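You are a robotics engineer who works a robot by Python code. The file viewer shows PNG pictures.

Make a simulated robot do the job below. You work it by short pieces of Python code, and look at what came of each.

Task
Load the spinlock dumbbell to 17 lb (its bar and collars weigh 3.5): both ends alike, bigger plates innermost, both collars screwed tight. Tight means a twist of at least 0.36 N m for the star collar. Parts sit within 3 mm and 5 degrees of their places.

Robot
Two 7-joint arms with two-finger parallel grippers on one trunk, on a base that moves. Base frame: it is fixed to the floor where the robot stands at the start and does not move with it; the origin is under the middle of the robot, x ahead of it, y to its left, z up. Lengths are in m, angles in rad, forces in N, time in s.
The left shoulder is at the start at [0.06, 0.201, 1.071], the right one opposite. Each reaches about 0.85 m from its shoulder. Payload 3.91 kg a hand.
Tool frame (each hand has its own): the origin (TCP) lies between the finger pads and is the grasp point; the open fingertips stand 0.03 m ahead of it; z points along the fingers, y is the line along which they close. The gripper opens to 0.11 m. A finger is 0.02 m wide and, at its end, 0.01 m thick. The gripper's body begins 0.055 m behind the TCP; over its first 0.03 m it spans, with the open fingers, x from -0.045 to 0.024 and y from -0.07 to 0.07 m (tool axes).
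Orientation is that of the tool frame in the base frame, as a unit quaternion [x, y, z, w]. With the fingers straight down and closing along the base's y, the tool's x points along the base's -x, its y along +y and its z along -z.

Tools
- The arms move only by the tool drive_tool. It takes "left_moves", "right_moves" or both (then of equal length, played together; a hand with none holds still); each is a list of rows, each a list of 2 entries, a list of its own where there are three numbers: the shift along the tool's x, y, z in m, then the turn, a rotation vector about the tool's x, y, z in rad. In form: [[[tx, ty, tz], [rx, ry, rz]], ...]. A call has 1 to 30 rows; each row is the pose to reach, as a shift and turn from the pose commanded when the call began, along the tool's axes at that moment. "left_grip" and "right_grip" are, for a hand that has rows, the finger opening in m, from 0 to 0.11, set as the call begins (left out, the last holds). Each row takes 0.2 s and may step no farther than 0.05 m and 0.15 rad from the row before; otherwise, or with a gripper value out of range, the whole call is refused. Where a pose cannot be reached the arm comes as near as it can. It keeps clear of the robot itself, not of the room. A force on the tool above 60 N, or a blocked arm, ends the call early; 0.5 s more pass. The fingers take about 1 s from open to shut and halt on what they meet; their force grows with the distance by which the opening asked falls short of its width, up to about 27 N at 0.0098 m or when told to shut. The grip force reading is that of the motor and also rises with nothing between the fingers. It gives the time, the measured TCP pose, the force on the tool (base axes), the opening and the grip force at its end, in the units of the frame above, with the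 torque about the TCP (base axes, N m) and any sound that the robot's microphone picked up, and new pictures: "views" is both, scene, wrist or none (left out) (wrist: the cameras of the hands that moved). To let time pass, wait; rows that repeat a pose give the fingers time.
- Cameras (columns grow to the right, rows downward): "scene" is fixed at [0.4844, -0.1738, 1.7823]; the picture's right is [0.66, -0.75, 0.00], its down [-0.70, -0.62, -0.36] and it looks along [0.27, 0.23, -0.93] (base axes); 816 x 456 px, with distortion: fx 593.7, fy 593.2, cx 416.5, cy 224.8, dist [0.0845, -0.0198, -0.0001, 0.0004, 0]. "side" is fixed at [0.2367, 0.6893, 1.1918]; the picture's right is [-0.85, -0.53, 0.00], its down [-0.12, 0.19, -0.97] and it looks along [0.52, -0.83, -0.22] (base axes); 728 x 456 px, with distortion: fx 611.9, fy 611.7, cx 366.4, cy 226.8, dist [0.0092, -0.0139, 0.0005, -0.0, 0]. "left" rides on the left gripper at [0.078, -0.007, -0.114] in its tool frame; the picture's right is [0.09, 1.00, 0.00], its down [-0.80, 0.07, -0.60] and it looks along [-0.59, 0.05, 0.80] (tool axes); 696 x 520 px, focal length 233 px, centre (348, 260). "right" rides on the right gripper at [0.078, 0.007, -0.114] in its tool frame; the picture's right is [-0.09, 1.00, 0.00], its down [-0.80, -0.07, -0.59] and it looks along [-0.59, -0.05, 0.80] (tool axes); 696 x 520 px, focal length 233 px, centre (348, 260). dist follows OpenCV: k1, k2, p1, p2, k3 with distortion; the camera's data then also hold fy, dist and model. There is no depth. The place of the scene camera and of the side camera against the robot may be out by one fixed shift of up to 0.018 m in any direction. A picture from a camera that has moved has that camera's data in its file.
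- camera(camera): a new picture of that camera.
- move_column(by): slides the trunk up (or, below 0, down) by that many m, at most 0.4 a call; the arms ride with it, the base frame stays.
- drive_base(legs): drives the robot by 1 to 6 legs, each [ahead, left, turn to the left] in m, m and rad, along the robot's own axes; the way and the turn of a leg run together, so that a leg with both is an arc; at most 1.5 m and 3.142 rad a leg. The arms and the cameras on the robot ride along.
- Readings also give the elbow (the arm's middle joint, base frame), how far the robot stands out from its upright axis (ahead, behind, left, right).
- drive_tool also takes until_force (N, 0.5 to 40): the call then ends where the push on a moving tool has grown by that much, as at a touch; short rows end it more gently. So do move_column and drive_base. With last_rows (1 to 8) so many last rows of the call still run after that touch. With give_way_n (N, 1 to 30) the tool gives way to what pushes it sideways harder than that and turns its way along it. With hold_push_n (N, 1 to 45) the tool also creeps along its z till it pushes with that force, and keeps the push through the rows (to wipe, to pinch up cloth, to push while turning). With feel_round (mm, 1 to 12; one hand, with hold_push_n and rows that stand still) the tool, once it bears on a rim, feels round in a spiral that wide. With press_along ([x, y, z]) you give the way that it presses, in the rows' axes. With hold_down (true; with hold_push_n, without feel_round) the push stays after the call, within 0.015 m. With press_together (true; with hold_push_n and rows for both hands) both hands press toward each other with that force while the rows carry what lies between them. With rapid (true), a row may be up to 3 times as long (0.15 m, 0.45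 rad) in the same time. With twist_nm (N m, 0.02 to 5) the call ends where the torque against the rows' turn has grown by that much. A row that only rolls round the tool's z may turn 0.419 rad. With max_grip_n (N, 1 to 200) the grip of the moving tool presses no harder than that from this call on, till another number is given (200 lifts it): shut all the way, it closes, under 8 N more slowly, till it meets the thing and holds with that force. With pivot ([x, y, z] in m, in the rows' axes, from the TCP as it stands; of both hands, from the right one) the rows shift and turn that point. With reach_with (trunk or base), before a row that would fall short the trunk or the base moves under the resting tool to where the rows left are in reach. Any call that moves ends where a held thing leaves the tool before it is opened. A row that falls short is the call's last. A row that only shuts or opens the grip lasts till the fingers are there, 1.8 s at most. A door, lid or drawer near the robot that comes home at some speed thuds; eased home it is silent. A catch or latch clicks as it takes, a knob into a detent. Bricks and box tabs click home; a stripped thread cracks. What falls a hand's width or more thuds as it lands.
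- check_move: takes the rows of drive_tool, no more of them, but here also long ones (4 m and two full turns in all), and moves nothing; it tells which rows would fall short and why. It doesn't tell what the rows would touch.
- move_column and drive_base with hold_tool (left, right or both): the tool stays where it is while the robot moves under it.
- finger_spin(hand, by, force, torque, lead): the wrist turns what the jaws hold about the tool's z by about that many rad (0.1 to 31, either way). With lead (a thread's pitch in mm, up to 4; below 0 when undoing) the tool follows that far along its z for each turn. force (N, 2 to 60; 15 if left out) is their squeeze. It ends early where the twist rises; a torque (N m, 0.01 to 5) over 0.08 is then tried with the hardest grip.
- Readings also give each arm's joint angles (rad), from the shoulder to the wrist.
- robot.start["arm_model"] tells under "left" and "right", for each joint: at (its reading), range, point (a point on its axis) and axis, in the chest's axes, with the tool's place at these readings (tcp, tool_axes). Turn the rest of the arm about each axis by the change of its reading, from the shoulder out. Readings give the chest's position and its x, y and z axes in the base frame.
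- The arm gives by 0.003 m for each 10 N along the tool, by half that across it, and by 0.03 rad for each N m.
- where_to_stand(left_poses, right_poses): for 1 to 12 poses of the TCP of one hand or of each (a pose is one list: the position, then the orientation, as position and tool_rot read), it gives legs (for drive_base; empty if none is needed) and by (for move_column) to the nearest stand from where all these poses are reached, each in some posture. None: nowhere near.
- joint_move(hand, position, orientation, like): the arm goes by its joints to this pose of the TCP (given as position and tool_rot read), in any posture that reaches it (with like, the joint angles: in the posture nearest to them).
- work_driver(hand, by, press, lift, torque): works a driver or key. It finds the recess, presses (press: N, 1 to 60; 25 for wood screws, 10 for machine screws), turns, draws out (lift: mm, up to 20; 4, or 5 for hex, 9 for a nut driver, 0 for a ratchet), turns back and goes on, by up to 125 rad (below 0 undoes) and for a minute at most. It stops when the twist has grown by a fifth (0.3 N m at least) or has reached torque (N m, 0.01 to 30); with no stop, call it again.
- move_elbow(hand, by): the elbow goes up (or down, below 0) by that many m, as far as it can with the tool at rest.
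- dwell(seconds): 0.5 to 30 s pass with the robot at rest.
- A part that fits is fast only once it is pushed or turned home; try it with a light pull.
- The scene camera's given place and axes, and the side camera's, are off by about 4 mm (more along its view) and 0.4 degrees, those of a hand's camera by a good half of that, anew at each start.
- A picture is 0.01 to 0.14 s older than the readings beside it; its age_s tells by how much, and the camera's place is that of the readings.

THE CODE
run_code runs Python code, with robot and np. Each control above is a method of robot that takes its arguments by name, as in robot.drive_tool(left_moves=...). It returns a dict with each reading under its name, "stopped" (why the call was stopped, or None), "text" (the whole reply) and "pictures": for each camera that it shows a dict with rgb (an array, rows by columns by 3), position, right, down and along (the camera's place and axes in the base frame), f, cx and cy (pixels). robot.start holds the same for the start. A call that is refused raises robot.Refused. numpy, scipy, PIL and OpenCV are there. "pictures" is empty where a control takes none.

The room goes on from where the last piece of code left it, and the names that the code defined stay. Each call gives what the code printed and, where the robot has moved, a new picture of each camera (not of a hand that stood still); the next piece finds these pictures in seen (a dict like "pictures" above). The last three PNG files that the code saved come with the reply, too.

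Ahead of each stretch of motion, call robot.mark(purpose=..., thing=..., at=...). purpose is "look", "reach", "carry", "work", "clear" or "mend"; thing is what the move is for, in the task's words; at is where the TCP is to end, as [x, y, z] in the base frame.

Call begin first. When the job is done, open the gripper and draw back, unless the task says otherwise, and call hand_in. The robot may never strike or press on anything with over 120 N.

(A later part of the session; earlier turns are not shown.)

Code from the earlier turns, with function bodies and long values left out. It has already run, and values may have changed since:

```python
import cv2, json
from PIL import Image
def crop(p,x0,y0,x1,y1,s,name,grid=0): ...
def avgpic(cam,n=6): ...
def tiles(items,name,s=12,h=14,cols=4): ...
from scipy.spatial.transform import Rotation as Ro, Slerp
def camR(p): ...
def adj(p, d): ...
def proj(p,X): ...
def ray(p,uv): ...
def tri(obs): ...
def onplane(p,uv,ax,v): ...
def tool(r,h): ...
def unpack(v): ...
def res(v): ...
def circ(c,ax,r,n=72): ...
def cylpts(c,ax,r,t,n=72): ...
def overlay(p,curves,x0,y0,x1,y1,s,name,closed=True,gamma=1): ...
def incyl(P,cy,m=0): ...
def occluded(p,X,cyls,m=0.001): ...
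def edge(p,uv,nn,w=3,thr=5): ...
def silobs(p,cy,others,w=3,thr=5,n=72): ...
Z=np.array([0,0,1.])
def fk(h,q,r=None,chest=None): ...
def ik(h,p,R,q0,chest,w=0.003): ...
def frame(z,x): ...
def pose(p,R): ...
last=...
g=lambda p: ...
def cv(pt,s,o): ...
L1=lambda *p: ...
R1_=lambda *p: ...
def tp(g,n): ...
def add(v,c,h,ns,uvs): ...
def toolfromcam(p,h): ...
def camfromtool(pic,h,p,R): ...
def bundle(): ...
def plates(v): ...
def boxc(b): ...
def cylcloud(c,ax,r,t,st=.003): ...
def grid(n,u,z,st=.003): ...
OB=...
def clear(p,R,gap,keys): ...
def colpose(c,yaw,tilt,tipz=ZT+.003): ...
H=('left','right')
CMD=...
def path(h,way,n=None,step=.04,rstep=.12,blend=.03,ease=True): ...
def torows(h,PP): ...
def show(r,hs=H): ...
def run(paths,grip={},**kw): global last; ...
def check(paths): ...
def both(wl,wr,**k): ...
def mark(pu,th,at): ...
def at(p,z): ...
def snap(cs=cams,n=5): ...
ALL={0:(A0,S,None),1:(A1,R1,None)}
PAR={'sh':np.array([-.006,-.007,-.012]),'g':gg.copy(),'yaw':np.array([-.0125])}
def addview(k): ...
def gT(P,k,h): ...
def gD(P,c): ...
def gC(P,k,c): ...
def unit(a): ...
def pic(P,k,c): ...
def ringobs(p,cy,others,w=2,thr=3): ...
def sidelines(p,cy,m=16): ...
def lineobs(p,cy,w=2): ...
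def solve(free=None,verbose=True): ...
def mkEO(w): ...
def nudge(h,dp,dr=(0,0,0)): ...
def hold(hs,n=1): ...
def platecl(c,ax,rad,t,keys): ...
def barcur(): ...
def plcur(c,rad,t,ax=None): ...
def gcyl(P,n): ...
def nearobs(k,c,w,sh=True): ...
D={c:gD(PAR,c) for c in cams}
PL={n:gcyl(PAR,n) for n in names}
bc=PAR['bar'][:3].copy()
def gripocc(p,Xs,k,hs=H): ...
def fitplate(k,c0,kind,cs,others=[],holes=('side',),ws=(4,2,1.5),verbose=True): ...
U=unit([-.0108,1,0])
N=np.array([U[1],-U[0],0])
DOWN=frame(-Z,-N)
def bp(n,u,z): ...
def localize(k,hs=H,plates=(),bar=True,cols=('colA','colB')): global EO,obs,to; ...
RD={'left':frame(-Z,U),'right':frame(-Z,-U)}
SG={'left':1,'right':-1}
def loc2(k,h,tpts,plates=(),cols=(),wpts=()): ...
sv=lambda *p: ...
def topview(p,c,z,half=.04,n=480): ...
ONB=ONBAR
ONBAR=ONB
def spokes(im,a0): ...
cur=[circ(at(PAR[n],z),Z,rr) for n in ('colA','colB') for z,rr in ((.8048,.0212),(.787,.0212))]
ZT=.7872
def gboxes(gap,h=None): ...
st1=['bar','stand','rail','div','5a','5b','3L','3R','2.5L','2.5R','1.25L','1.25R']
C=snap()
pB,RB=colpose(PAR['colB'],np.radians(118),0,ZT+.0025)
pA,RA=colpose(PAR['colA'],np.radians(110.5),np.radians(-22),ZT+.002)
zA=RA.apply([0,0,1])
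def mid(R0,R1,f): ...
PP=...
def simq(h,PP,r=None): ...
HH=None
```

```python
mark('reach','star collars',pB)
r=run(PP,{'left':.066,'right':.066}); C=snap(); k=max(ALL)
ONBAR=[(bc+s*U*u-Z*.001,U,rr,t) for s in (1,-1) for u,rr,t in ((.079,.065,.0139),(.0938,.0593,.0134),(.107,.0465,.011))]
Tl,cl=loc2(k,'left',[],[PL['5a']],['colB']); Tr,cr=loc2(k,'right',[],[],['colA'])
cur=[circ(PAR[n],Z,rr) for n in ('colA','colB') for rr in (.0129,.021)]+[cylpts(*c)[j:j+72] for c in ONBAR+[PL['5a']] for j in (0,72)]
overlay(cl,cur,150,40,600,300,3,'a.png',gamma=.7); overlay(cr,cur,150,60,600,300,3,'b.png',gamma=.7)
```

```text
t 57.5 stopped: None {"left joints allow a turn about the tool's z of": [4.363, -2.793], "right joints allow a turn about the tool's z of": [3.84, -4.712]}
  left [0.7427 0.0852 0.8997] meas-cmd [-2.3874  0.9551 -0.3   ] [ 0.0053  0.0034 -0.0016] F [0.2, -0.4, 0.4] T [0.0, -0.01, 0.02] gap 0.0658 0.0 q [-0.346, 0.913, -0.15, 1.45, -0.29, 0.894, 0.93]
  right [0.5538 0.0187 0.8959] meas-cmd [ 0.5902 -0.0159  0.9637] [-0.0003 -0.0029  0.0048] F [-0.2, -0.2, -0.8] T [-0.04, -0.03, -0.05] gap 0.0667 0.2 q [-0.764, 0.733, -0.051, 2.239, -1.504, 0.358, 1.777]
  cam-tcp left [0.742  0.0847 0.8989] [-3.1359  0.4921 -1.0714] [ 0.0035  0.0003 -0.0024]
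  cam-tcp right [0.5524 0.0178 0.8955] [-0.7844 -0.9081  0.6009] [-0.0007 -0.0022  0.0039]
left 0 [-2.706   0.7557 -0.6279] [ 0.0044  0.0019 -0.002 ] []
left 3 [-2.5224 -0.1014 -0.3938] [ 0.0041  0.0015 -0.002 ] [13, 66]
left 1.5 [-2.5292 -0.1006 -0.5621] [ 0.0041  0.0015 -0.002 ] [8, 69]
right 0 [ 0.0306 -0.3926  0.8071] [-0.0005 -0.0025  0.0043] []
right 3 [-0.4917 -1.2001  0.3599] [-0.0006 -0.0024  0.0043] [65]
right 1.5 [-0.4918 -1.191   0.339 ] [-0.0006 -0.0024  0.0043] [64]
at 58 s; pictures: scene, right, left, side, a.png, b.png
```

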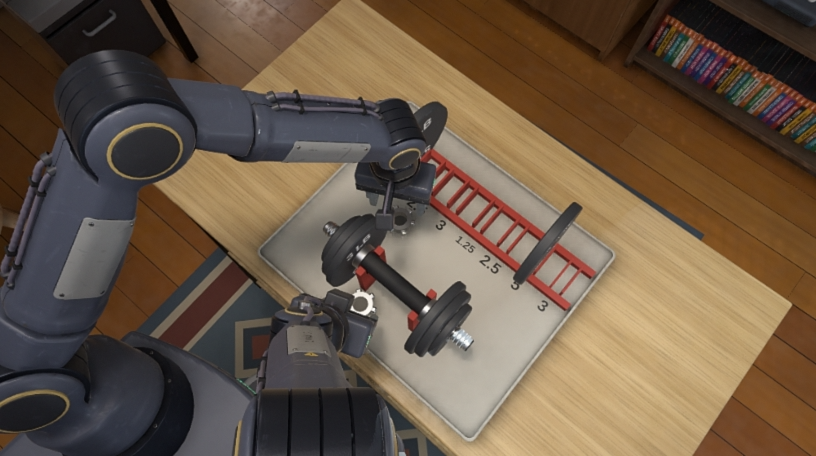

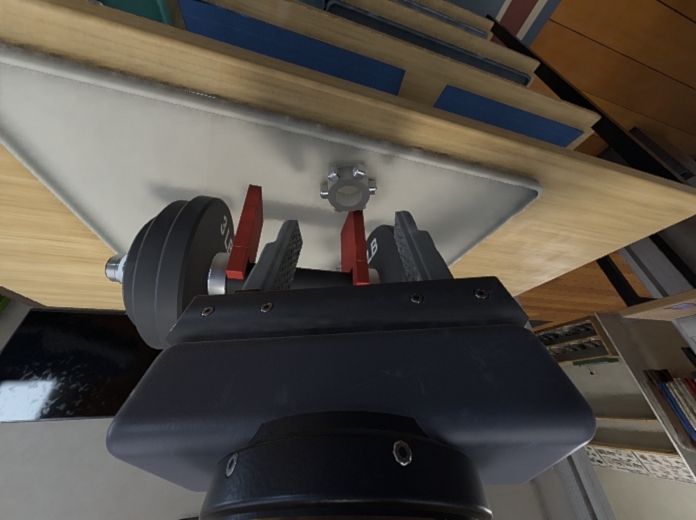

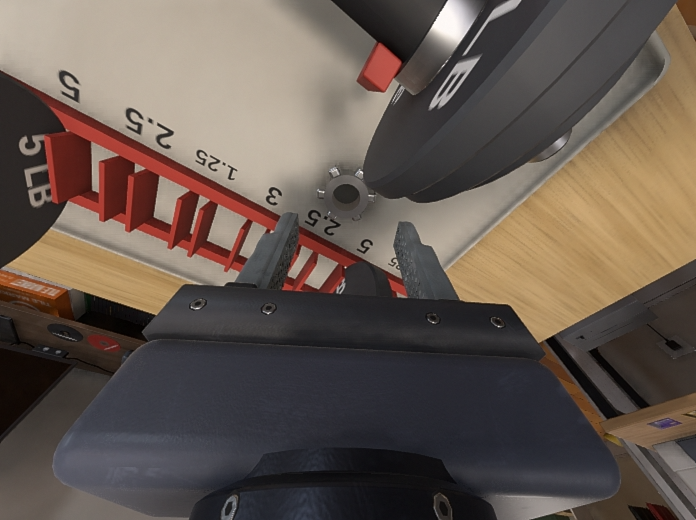

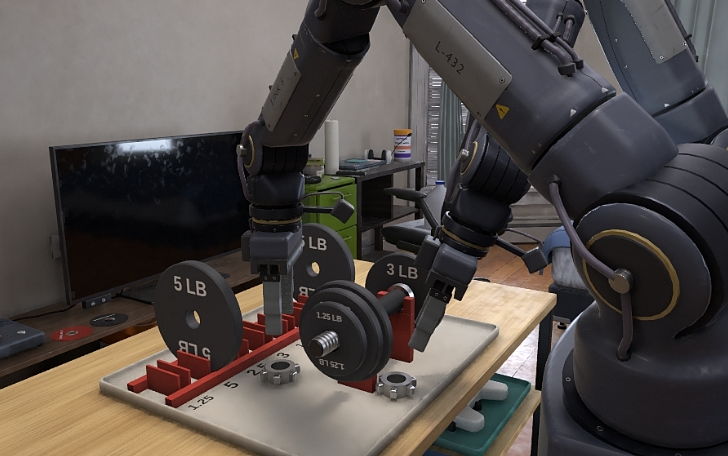

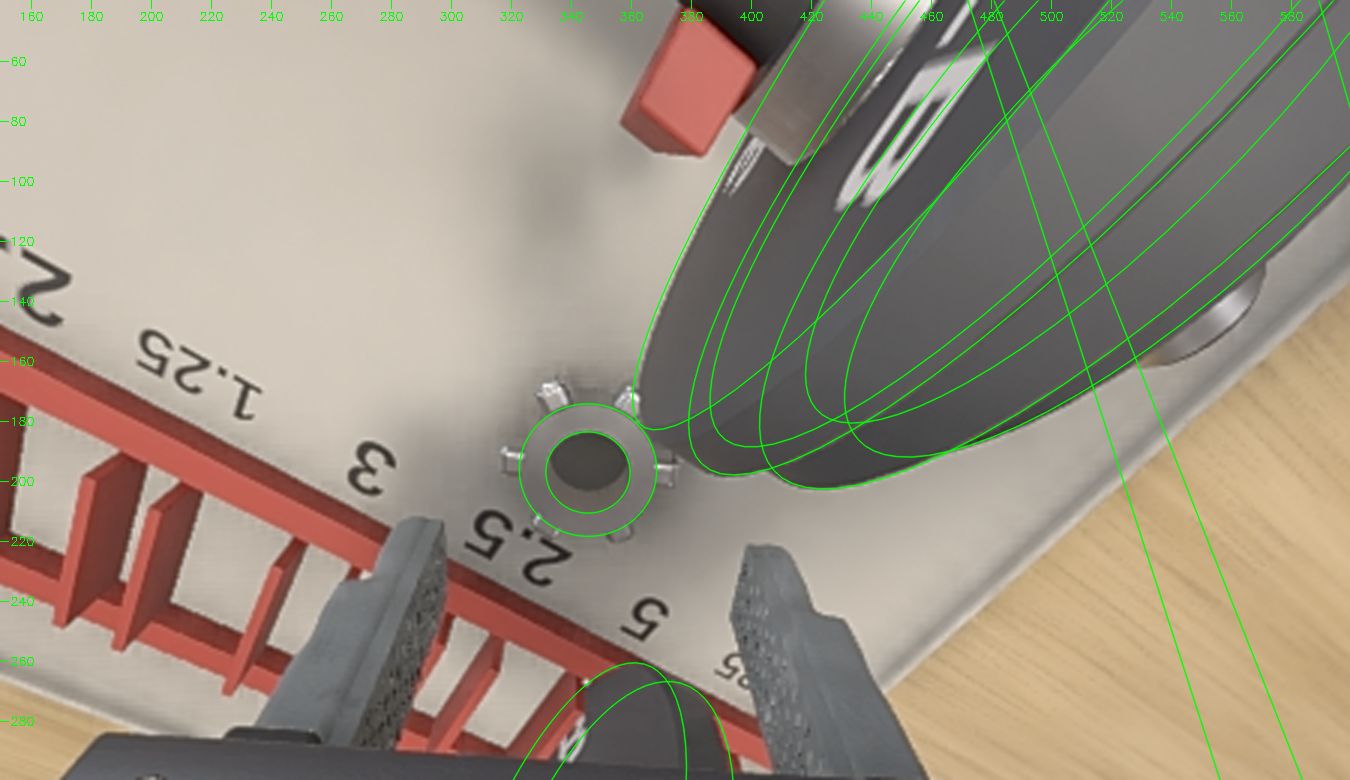

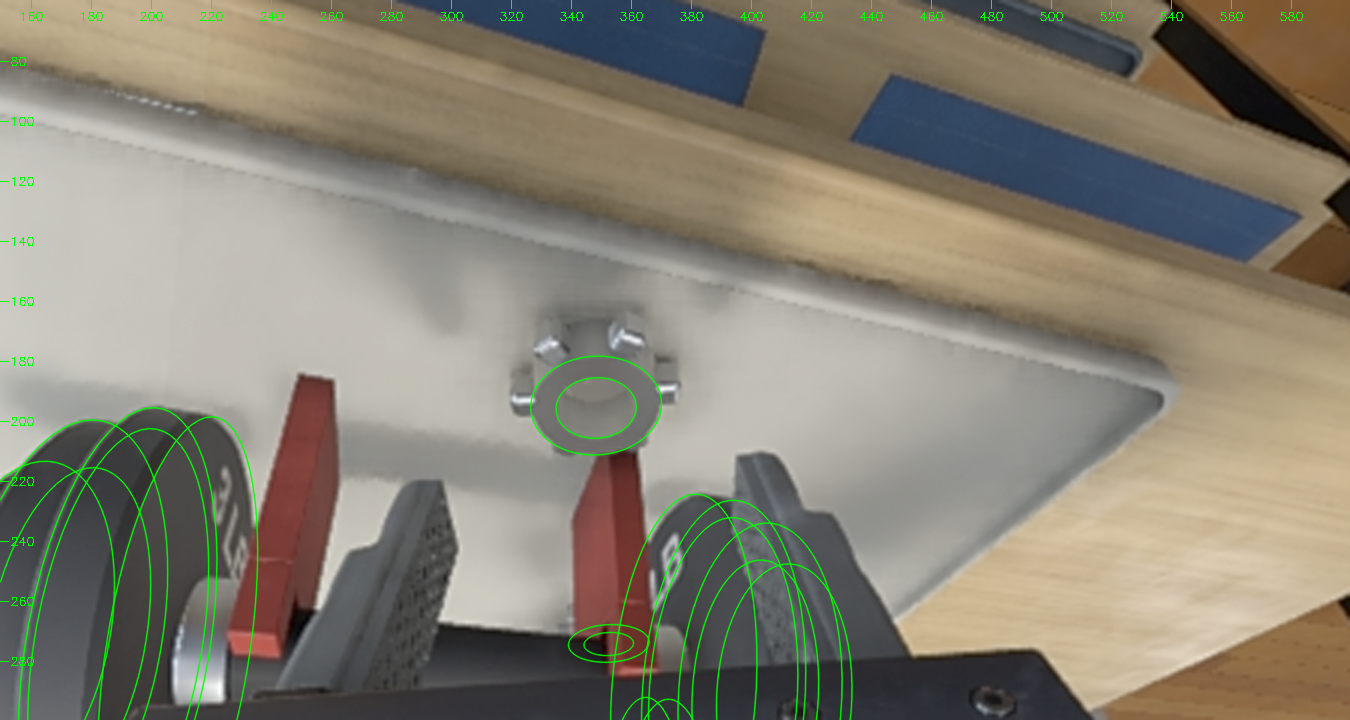

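```python
nudge('left',(-2.4,0,-.5),(.004,.0015,-.002)); nudge('right',(-.4,-1,.4),(-.0006,-.0024,.004))
r=run(both([(at(pB,.875),RB),(pB,RB)],[(pA-zA*.055,RA),(pA,RA)],step=.006),until_force=6)
C=snap(); k=max(ALL)
Tl,cl=loc2(k,'left',[],[],['colB']); Tr,cr=loc2(k,'right',[],[],['colA'])
for T,n in ((Tl,'colB'),(Tr,'colA')): print(T[1].inv().apply(at(PAR[n],.796)-T[0]))
cur=[circ(PAR[n],Z,rr) for n in ('colA','colB') for rr in (.0129,.021)]
overlay(cl,cur,250,170,450,300,6,'a.png',gamma=.7); overlay(cr,cur,250,170,450,300,6,'b.png',gamma=.7); crop(g(C['side']),220,260,500,420,5,'c.png',20)
```

```text
t 61.5 stopped: None {"left joints allow a turn about the tool's z of": [4.363, -2.618], "right joints allow a turn about the tool's z of": [1.745, -6.283]}
  left [0.7472 0.085  0.8209] meas-cmd [2.1126 0.7551 1.2   ] [-0.0039 -0.001  -0.0016] F [0.7, -0.6, 0.4] T [-0.02, -0.01, 0.01] gap 0.0658 0.0 q [-0.298, 1.07, -0.162, 1.433, -0.297, 0.738, 0.929]
  right [0.5801 0.0294 0.8197] meas-cmd [-1.1805  0.1889 -1.0616] [ 0.0015 -0.0022 -0.0052] F [-0.1, 0.0, 0.5] T [0.0, 0.02, -0.03] gap 0.0667 0.1 q [-0.651, 1.002, -0.026, 2.117, -1.97, 0.387, 2.187]
  cam-tcp left [0.7445 0.0835 0.8199] [-0.5536 -0.73    0.1952] [-0.0029 -0.0048 -0.0023]
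  cam-tcp right [0.5783 0.0309 0.8209] [-3.009   1.6542  0.1833] [-0.0002  0.0033 -0.004 ]
left 0 [1.1935 0.1568 0.7787] [-0.0034 -0.0029 -0.002 ] []
left 3 [ 1.3135 -0.2107  0.7767] [-0.0034 -0.0029 -0.002 ] [46]
left 1.5 [ 1.3308 -0.1552  0.7445] [-0.0034 -0.0029 -0.002 ] [45]
right 0 [-1.8899  0.7803 -0.549 ] [ 0.0007  0.0006 -0.0046] []
right 3 [-1.8618  0.4998 -0.5679] [ 0.0006  0.0008 -0.0046] [56]
right 1.5 [-1.8676  0.5062 -0.5628] [ 0.0006  0.0008 -0.0046] [57]
[0.0011 0.0009 0.0244]
[-0.0017 -0.0011  0.0268]
at 62 s; pictures: scene, right, left, side, a.png, b.png, c.png
```

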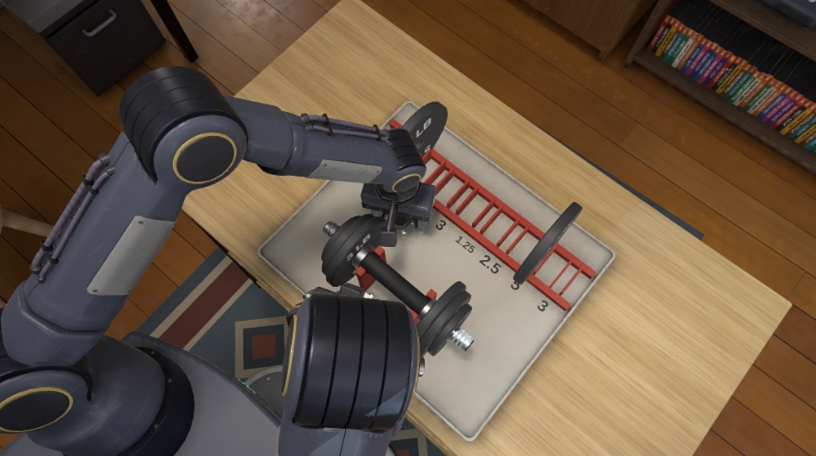

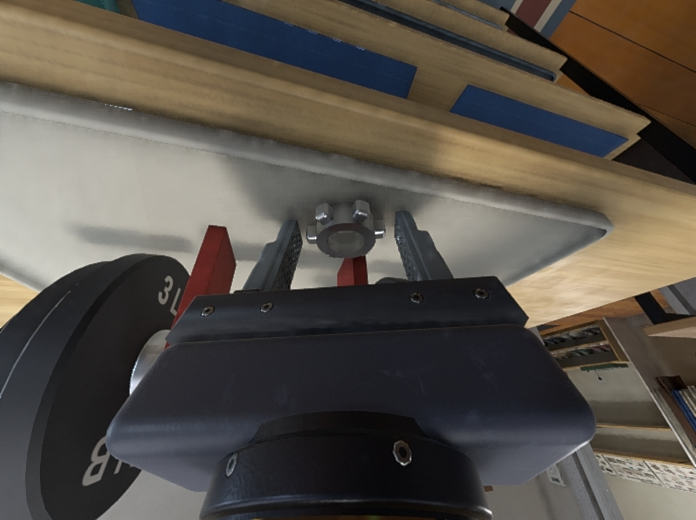

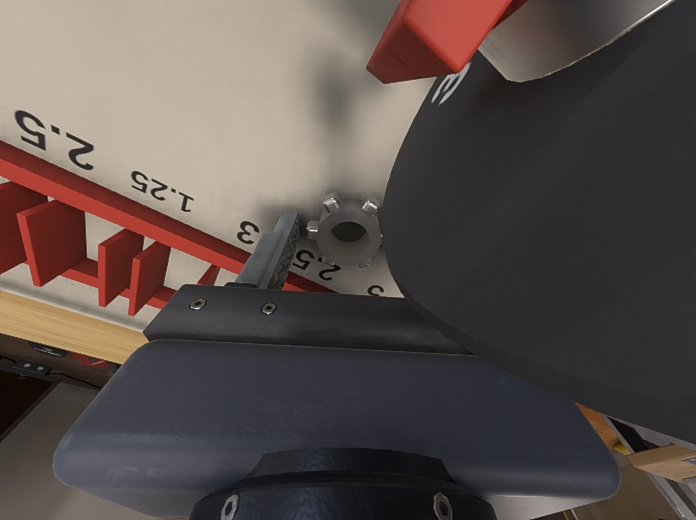

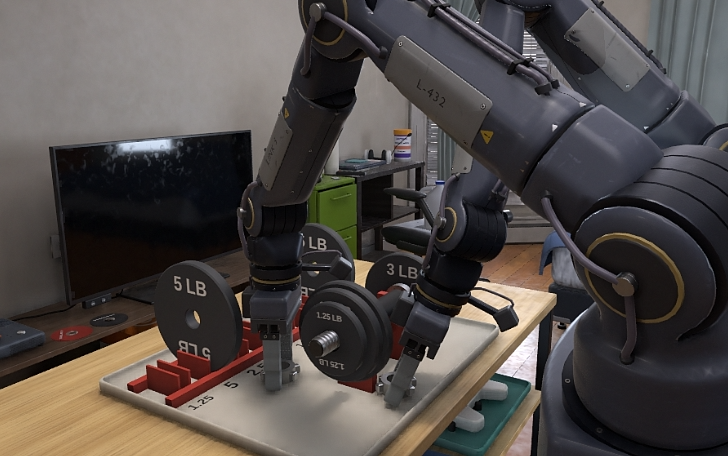

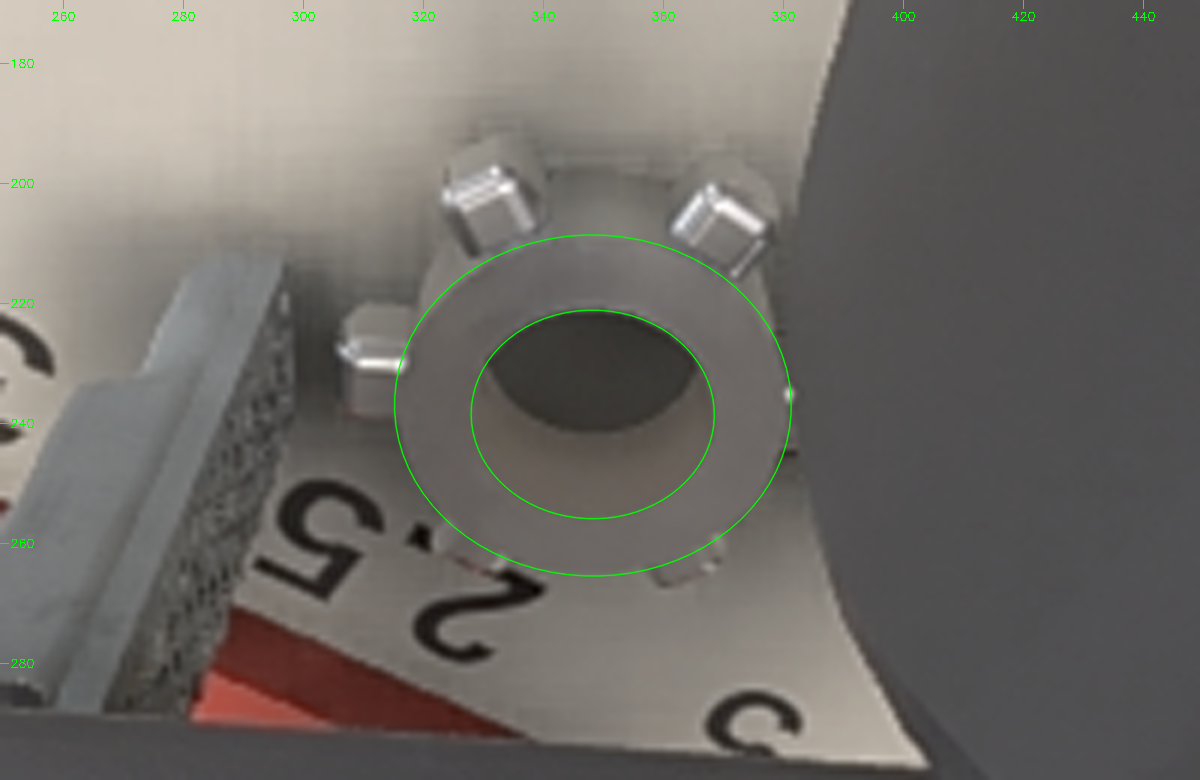

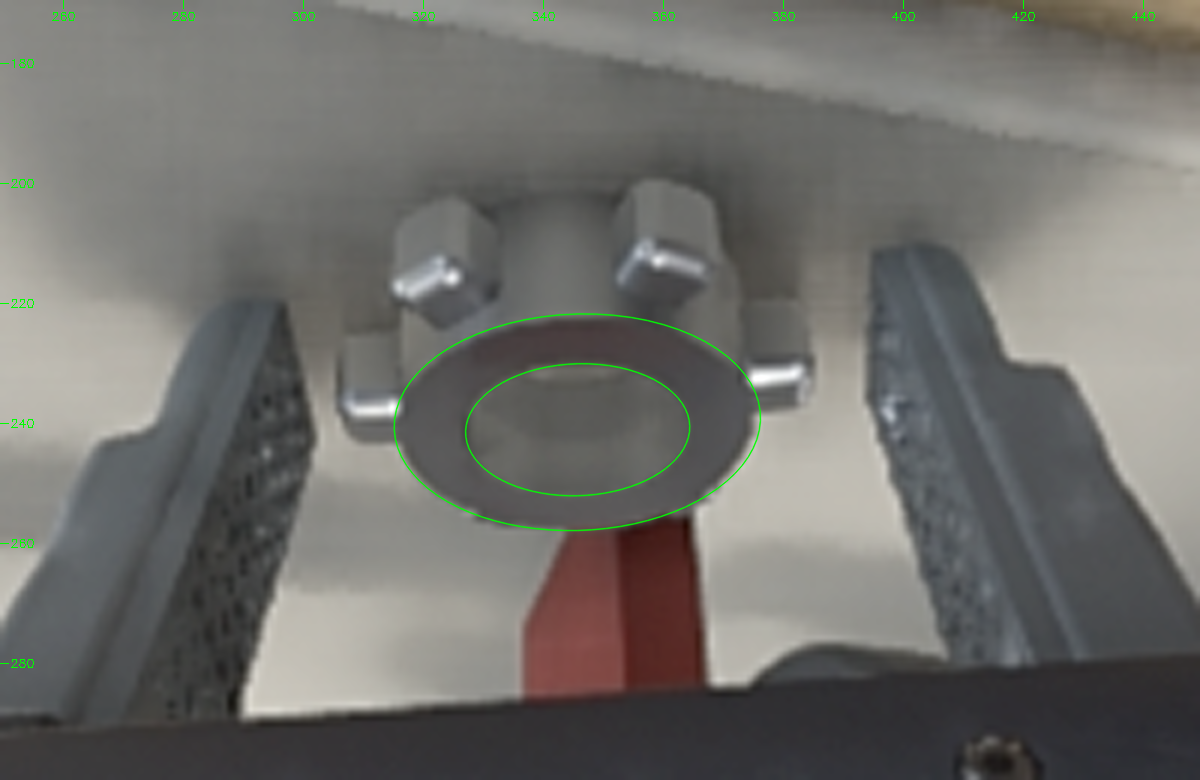

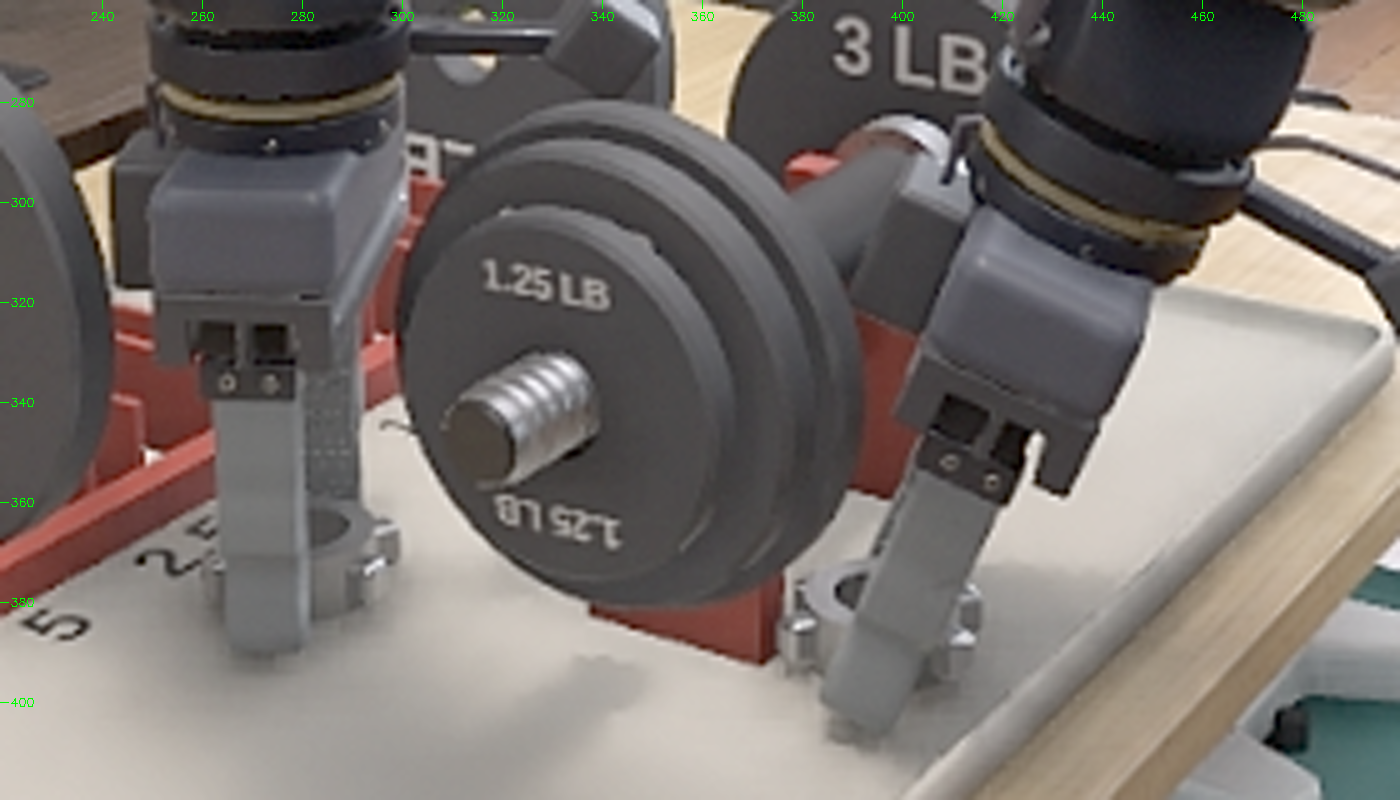

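```python
def rel(h,d): return (CMD[h][0]+CMD[h][1].apply(d),CMD[h][1])
r=run({'left':[rel('left',[.0009,.0007,.0003])]*3,'right':[rel('right',[-.0012,-.0008,0])]*3},{'left':.03,'right':.03})
C=snap(); k=max(ALL)
def toolcam(k,h):
    return adj(camfromtool(ALL[k][0][h],h,np.zeros(3),Ro.identity()),D[h])
def colcur(v):
    ax=unit([np.sin(v[3]),v[4],np.cos(v[3])]); return [circ(v[:3]+ax*s*.0085,ax,rr) for s in (-1,1) for rr in (.0129,.0208)]
def circ2(c,ax,r,n=72):
    a=unit(np.cross([0,1,0],ax)); b=np.cross(ax,a); t=np.linspace(0,2*np.pi,n,endpoint=False); return c+r*(np.outer(np.cos(t),a)+np.outer(np.sin(t),b))
def colcur(v):
    ax=unit([np.sin(v[3]),v[4],np.cos(v[3])]); return [circ2(v[:3]+ax*s*.0085,ax,rr) for s in (-1,1) for rr in (.0129,.0208)]
IH={'left':np.array([.0004,0,.0241,0,0]),'right':np.array([-.0007,0,.0268,np.radians(22),0])}
overlay(toolcam(k,'left'),colcur(IH['left']),280,180,420,280,8,'a.png',gamma=.7); overlay(toolcam(k,'right'),colcur(IH['right']),280,180,420,280,8,'b.png',gamma=.7)
```

```text
t 62.2 stopped: None {'left_mean force': [-0.02, 0.66, -0.04], 'right_mean force': [-0.05, -0.2, 0.27], "left joints allow a turn about the tool's z of": [4.363, -2.618], "right joints allow a turn about the tool's z of": [1.745, -6.109]}
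  left [0.7458 0.0857 0.8201] meas-cmd [1.8359 1.2595 0.7   ] [-0.0019 -0.0005 -0.0016] F [-0.1, 0.5, 1.2] T [0.02, -0.02, 0.05] gap 0.0553 27.2 q [-0.297, 1.07, -0.162, 1.435, -0.297, 0.738, 0.929]
  right [0.5813 0.03   0.8194] meas-cmd [-1.3028  1.1486 -1.8111] [ 0.      0.0039 -0.0035] F [0.4, -0.7, -0.4] T [0.0, 0.02, 0.01] gap 0.0558 27.2 q [-0.649, 1.0, -0.03, 2.114, -1.963, 0.38, 2.178]
  cam-tcp left [0.7439 0.0839 0.8195] [-0.0689 -0.5288  0.1134] [-0.0029 -0.0036 -0.0024]
  cam-tcp right [0.581  0.0308 0.8216] [-1.6122  1.9713  0.4297] [-0.0002  0.0025 -0.0026]
at 62 s; pictures: scene, right, left, side, a.png, b.png
```

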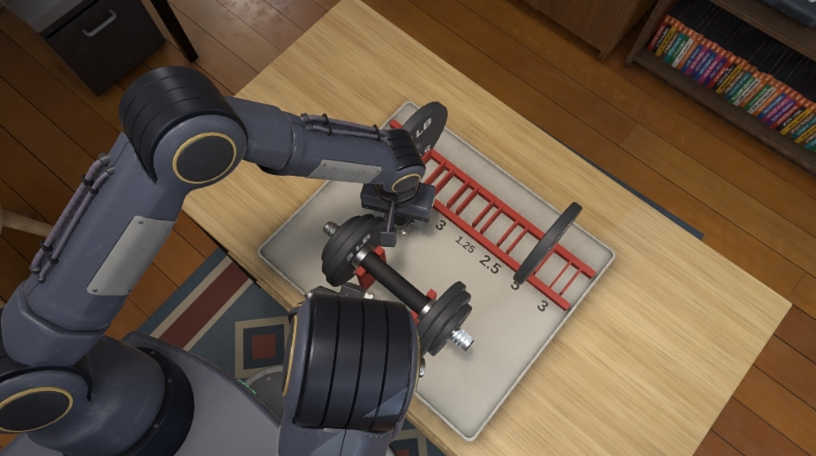

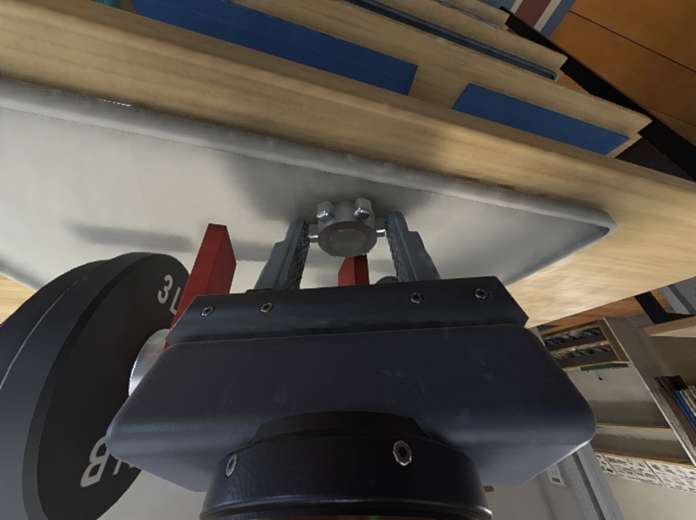

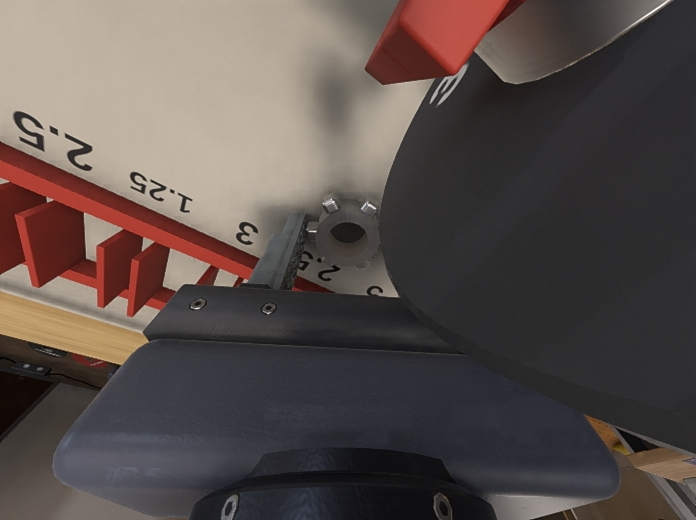

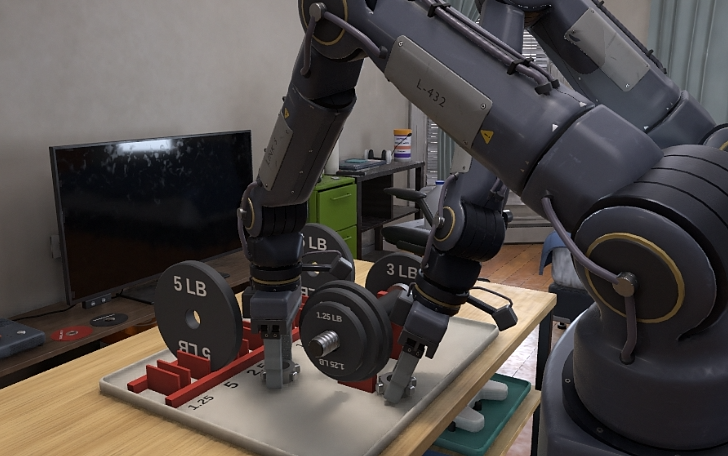

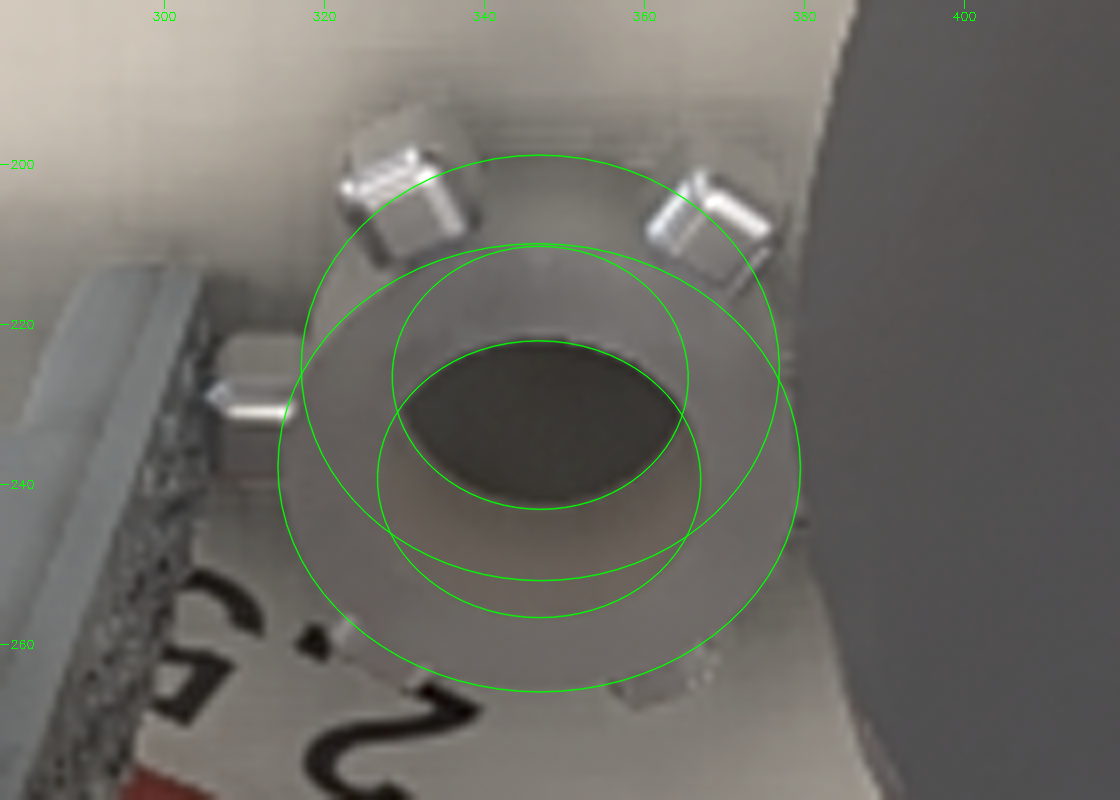

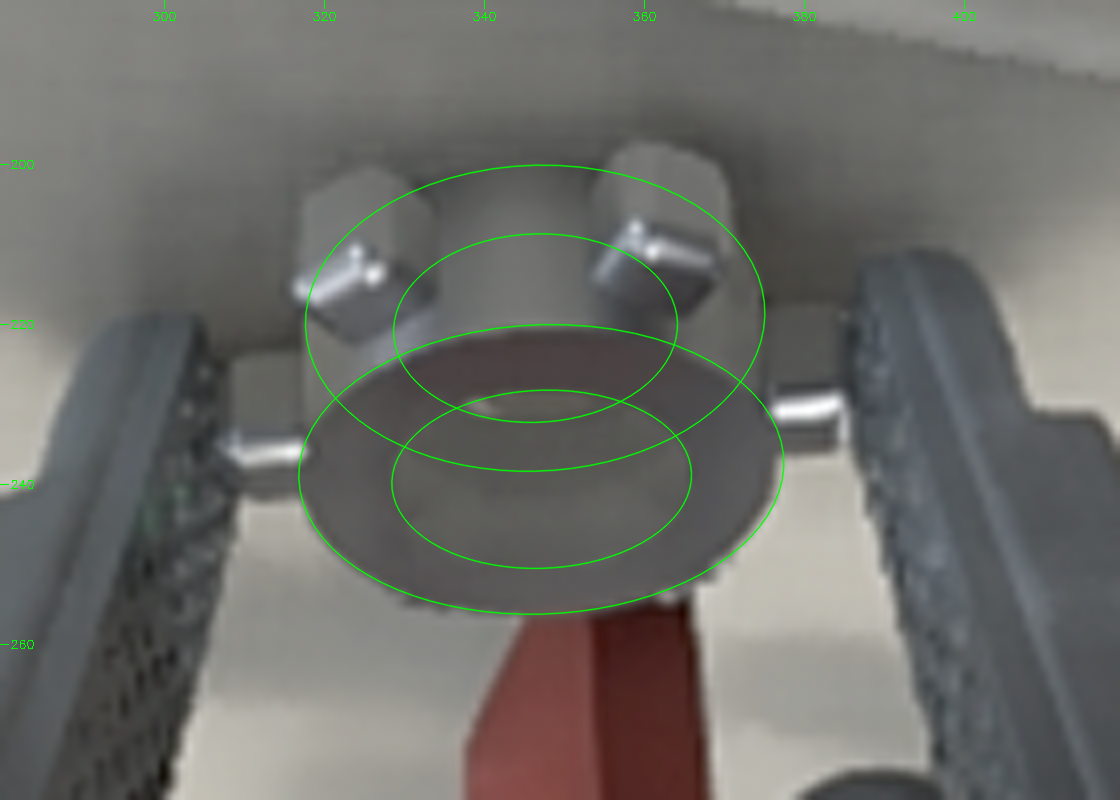

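```python
IH={'left':np.array([.0004,0,.0245,0,0]),'right':np.array([-.0008,-.0002,.0272,np.radians(22),0])}
def scr(h,u,phi,off=(0,0),ih=None):
    v=IH[h] if ih is None else ih
    R=frame(-SG[h]*U,Z)*Ro.from_rotvec([0,0,np.radians(phi)])*Ro.from_rotvec([0,-v[3],0])
    return bc+SG[h]*U*u+N*off[0]+Z*off[1]-R.apply(v[:3]),R
OB['table']=np.vstack([grid((-.12,.3),(.24,.49),(.777,.777),.008),grid((-.12,.3),(-.49,-.24),(.777,.777),.008),grid((-.1,.26),(.225,.232),(.795,.795),.005),grid((-.1,.26),(-.232,-.225),(.795,.795),.005)])
def clr(h,PP,gap=.056,keys=None):
    global HH; HH=h; keys=keys or st1+['table']
    a=[clear(p,R,gap,keys)[0] for p,R in PP]; b=[platecl(p+R.apply(IH[h][:3]),R.apply([np.sin(IH[h][3]),0,np.cos(IH[h][3])]),.028,.018,keys)[0] for p,R in PP]; HH=None
    print(h,'hand',np.round(np.array(a)*1000).astype(int).tolist(),'\n collar',np.round(np.array(b)*1000).astype(int).tolist())
U0=.165
P1=both([(at(CMD['left'][0],.975),RB)],[(CMD['right'][0]-zA*.11,RA),([.545,-.03,.975],mid(RA,DOWN,.6))],step=.02)
sv_=dict(CMD); CMD.update({h:P1[h][-1] for h in H})
RLm=frame(-U*.8-Z*.6,Z)*Ro.from_rotvec([0,0,np.radians(-15)])
P2=both([(bp(.06,.22,.975),RLm),scr('left',.20,-95,(.012,.02)),scr('left',U0,-120)],[([.56,-.12,.98],frame(-Z+.3*U+.1*N,-N)),(bp(-.03,-.215,.93),frame(-Z*.5+U+.3*N,-N)),scr('right',U0,-90)],step=.025,rstep=.14,blend=.03)
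CMD.update(sv_)
print(len(P1['left']),len(P2['left']))
for h in H:
    clr(h,P1[h]+P2[h]); st=[scr(h,.15,f) for f in np.linspace(*((-120,120) if h=='left' else (-90,90)),19)]; clr(h,st,keys=['table','5a','5b','rail','1.25L','1.25R','2.5L','2.5R'])
    print(np.round(simq(h,P1[h]+P2[h]+st)[::3],2))
check({h:(P1[h]+P2[h])[1::2]+[P2[h][-1]] for h in H})
```

```text
11 28
left hand [8, 8, 9, 15, 21, 21, 23, 28, 35, 42, 46, 44, 42, 41, 42, 42, 38, 39, 41, 46, 53, 61, 69, 75, 76, 77, 76, 74, 67, 61, 56, 53, 51, 49, 44, 36, 26, 22, 20] 
 collar [30, 26, 18, 12, 9, 9, 11, 15, 23, 30, 34, 33, 32, 32, 34, 36, 40, 45, 49, 54, 60, 67, 74, 79, 77, 72, 67, 62, 58, 54, 51, 49, 47, 45, 41, 33, 22, 14, 10]
left hand [22, 22, 25, 23, 22, 23, 28, 32, 32, 32, 32, 32, 28, 23, 22, 23, 25, 22, 22] 
 collar [28, 28, 28, 28, 28, 28, 28, 28, 28, 28, 28, 28, 28, 28, 28, 28, 28, 28, 28]
[[-0.3   1.06 -0.16  1.44 -0.3   0.75  0.93  0.  ]
 [-0.33  0.96 -0.15  1.45 -0.29  0.84  0.93  0.  ]
 [-0.36  0.87 -0.15  1.43 -0.28  0.96  0.92  0.  ]
 [-0.38  0.8  -0.14  1.4  -0.27  1.07  0.91  0.  ]
 [-0.32  0.77 -0.13  1.39 -0.18  1.11  0.93  0.  ]
 [-0.15  0.73 -0.11  1.4   0.05  1.16  1.    0.  ]
 [ 0.03  0.69 -0.1   1.44  0.28  1.2   1.06  0.  ]
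 [ 0.2   0.66 -0.1   1.51  0.51  1.23  1.12  0.  ]
 [ 0.31  0.7  -0.11  1.53  0.66  1.32  1.27  0.  ]
 [ 0.36  0.82 -0.14  1.48  0.74  1.47  1.52  0.  ]
 [ 0.42  0.92 -0.16  1.47  0.84  1.59  1.76  0.  ]
 [ 0.48  1.02 -0.18  1.5   0.95  1.66  1.99  0.  ]
 [ 0.45  1.08 -0.22  1.56  1.03  1.65  2.28  0.  ]
 [ 0.41  1.1  -0.22  1.61  1.07  1.6   2.39  0.  ]
 [ 0.48  1.09 -0.11  1.61  1.    1.54  1.73  0.  ]
 [ 0.57  1.08  0.    1.61  0.93  1.47  1.07  0.  ]
 [ 0.66  1.09  0.13  1.61  0.85  1.41  0.43  0.  ]
 [ 0.76  1.11  0.27  1.61  0.75  1.34 -0.19  0.  ]
 [ 0.86  1.14  0.42  1.61  0.62  1.27 -0.8   0.  ]
 [ 0.97  1.2   0.58  1.61  0.48  1.2  -1.39  0.  ]]
right hand [9, 12, 12, 12, 17, 24, 34, 43, 37, 38, 41, 40, 38, 37, 37, 38, 41, 43, 42, 40, 38, 36, 35, 34, 36, 38, 43, 48, 50, 51, 51, 48, 44, 38, 31, 26, 22, 21, 21] 
 collar [-2, 4, 11, 16, 19, 25, 34, 48, 44, 41, 40, 37, 32, 26, 21, 20, 19, 18, 19, 19, 18, 17, 18, 21, 23, 26, 30, 30, 32, 34, 34, 34, 31, 26, 21, 17, 13, 11, 10]
right hand [27, 30, 30, 30, 30, 30, 30, 30, 30, 30, 30, 30, 30, 30, 30, 30, 30, 29, 26] 
 collar [28, 28, 28, 28, 28, 28, 28, 28, 28, 28, 28, 28, 28, 28, 28, 28, 28, 28, 28]
[[-0.67  0.97 -0.05  2.13 -1.92  0.36  2.14  0.  ]
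 [-0.74  0.79 -0.05  2.21 -1.59  0.35  1.85  0.  ]
 [-0.64  0.59  0.12  2.25 -1.19  0.49  1.47  0.  ]
 [-0.42  0.46  0.3   2.16 -0.73  0.75  1.09  0.  ]
 [-0.34  0.41  0.31  2.17 -0.65  0.75  1.    0.  ]
 [-0.13  0.32  0.33  2.21 -0.5   0.67  0.77  0.  ]
 [ 0.09  0.26  0.36  2.22 -0.3   0.63  0.48  0.  ]
 [ 0.43  0.27  0.46  2.23  0.02  0.55  0.01  0.  ]
 [ 0.77  0.37  0.6   2.19  0.28  0.56 -0.41  0.  ]
 [ 1.02  0.53  0.69  2.11  0.41  0.65 -0.66  0.  ]
 [ 1.15  0.72  0.73  2.01  0.46  0.75 -0.8   0.  ]
 [ 1.22  0.93  0.74  1.95  0.51  0.79 -0.89  0.  ]
 [ 1.26  1.14  0.75  1.88  0.56  0.84 -0.97  0.  ]
 [ 1.26  1.24  0.76  1.88  0.58  0.81 -1.02  0.  ]
 [ 1.1   1.03  0.62  1.92  0.69  0.78 -0.53  0.  ]
 [ 0.87  0.89  0.43  1.86  0.68  0.88  0.07  0.  ]
 [ 0.66  0.88  0.25  1.72  0.62  1.08  0.66  0.  ]
 [ 0.52  0.96  0.12  1.55  0.58  1.33  1.2   0.  ]
 [ 0.45  1.09  0.03  1.37  0.61  1.58  1.67  0.  ]
 [ 0.43  1.22 -0.04  1.24  0.7   1.79  2.12  0.  ]]
every row is in reach
at 62 s; pictures: scene, side
```

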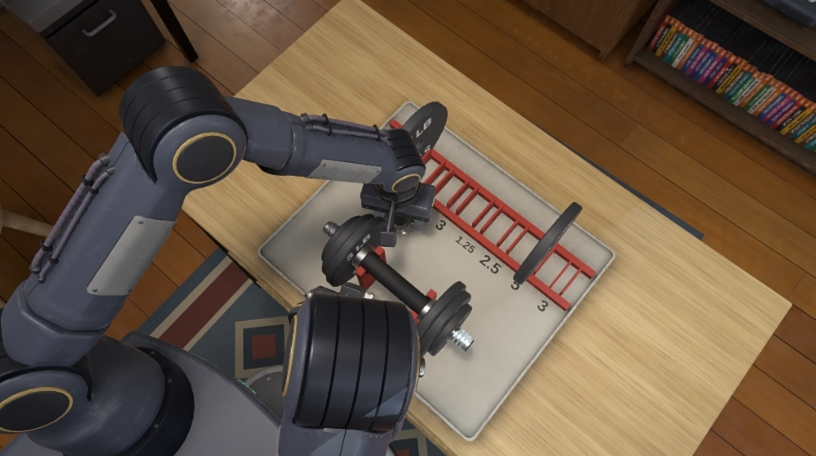

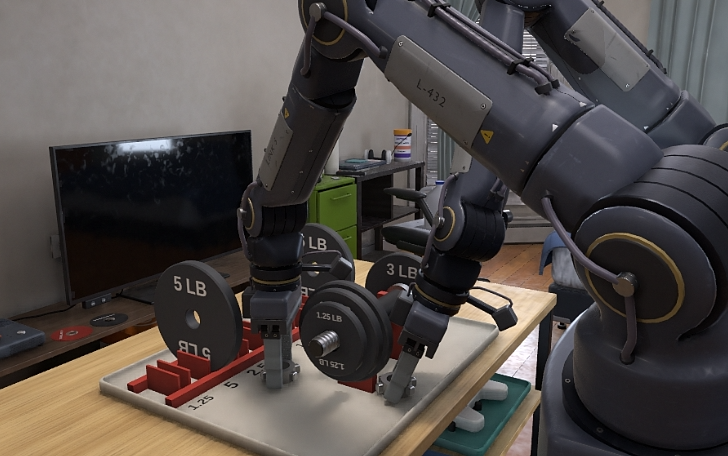

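```python
mark('carry','star collars',P2['left'][-1][0])
r=run(P1)
if not r['stopped'] and min(r[h+'_finger_gap'] for h in H)>.053:
    tx=robot.check_move(**{h+'_moves':torows(h,P2[h]) for h in H})['text']; print(tx)
    if tx.startswith('every'): r=run(P2)
C=snap(); k=max(ALL)
def barend(h): s=SG[h]; return [circ(bc+s*U*.146,U,.0100),circ(bc+s*U*.1125-Z*.001,U,.046),circ(bc+s*U*.1005-Z*.001,U,.059)]
def wcol(h,T): return [T[0]+T[1].apply(c) for c in colcur(IH[h])]
for h,f in zip(H,'ab'): overlay(C[h],wcol(h,toolfromcam(ALL[k][0][h],h))+barend(h),250,130,450,290,7,f+'.png',gamma=.7)
```

```text
t 64.9 stopped: None {"left joints allow a turn about the tool's z of": [4.363, -2.793], "right joints allow a turn about the tool's z of": [3.142, -4.538]}
  left [0.7455 0.0855 0.9777] meas-cmd [1.5359 1.0595 2.7   ] [-0.0019 -0.0005 -0.0016] F [0.6, 0.2, -1.6] T [-0.01, -0.01, -0.01] gap 0.0553 27.2 q [-0.387, 0.791, -0.145, 1.389, -0.264, 1.079, 0.906]
  right [ 0.5432 -0.0309  0.9732] meas-cmd [-1.8 -0.9 -1.8] [0.0085 0.0002 0.0011] F [0.1, -0.7, -1.0] T [-0.01, 0.0, 0.02] gap 0.0555 26.9 q [-0.463, 0.449, 0.232, 2.159, -0.67, 0.737, 1.047]
every row is in reach
t 71.5 stopped: None {"left joints allow a turn about the tool's z of": [6.283, -0.698], "right joints allow a turn about the tool's z of": [4.363, -3.142]}
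  left [0.6416 0.1888 0.8786] meas-cmd [2.236  1.9642 1.8299] [0.0019 0.0017 0.0019] F [-0.1, -0.4, -1.3] T [0.06, 0.01, 0.01] gap 0.0553 27.0 q [0.428, 1.101, -0.234, 1.576, 1.054, 1.635, 2.4]
  right [ 0.631  -0.193   0.8756] meas-cmd [-1.8774 -0.3239 -1.1701] [-0.0009  0.003  -0.0053] F [0.5, -0.8, -1.9] T [-0.01, 0.05, 0.01] gap 0.0555 26.7 q [1.201, 1.171, 0.637, 1.852, 0.705, 0.916, -1.115]
  cam-tcp left [0.6405 0.187  0.8782] [1.1353 0.1554 1.396 ] [ 0.0018 -0.0015  0.0007]
  cam-tcp right [ 0.6306 -0.1927  0.8766] [-2.2646 -0.0417 -0.1476] [ 0.0012  0.0023 -0.0082]
at 72 s; pictures: scene, right, left, side, a.png, b.png
```

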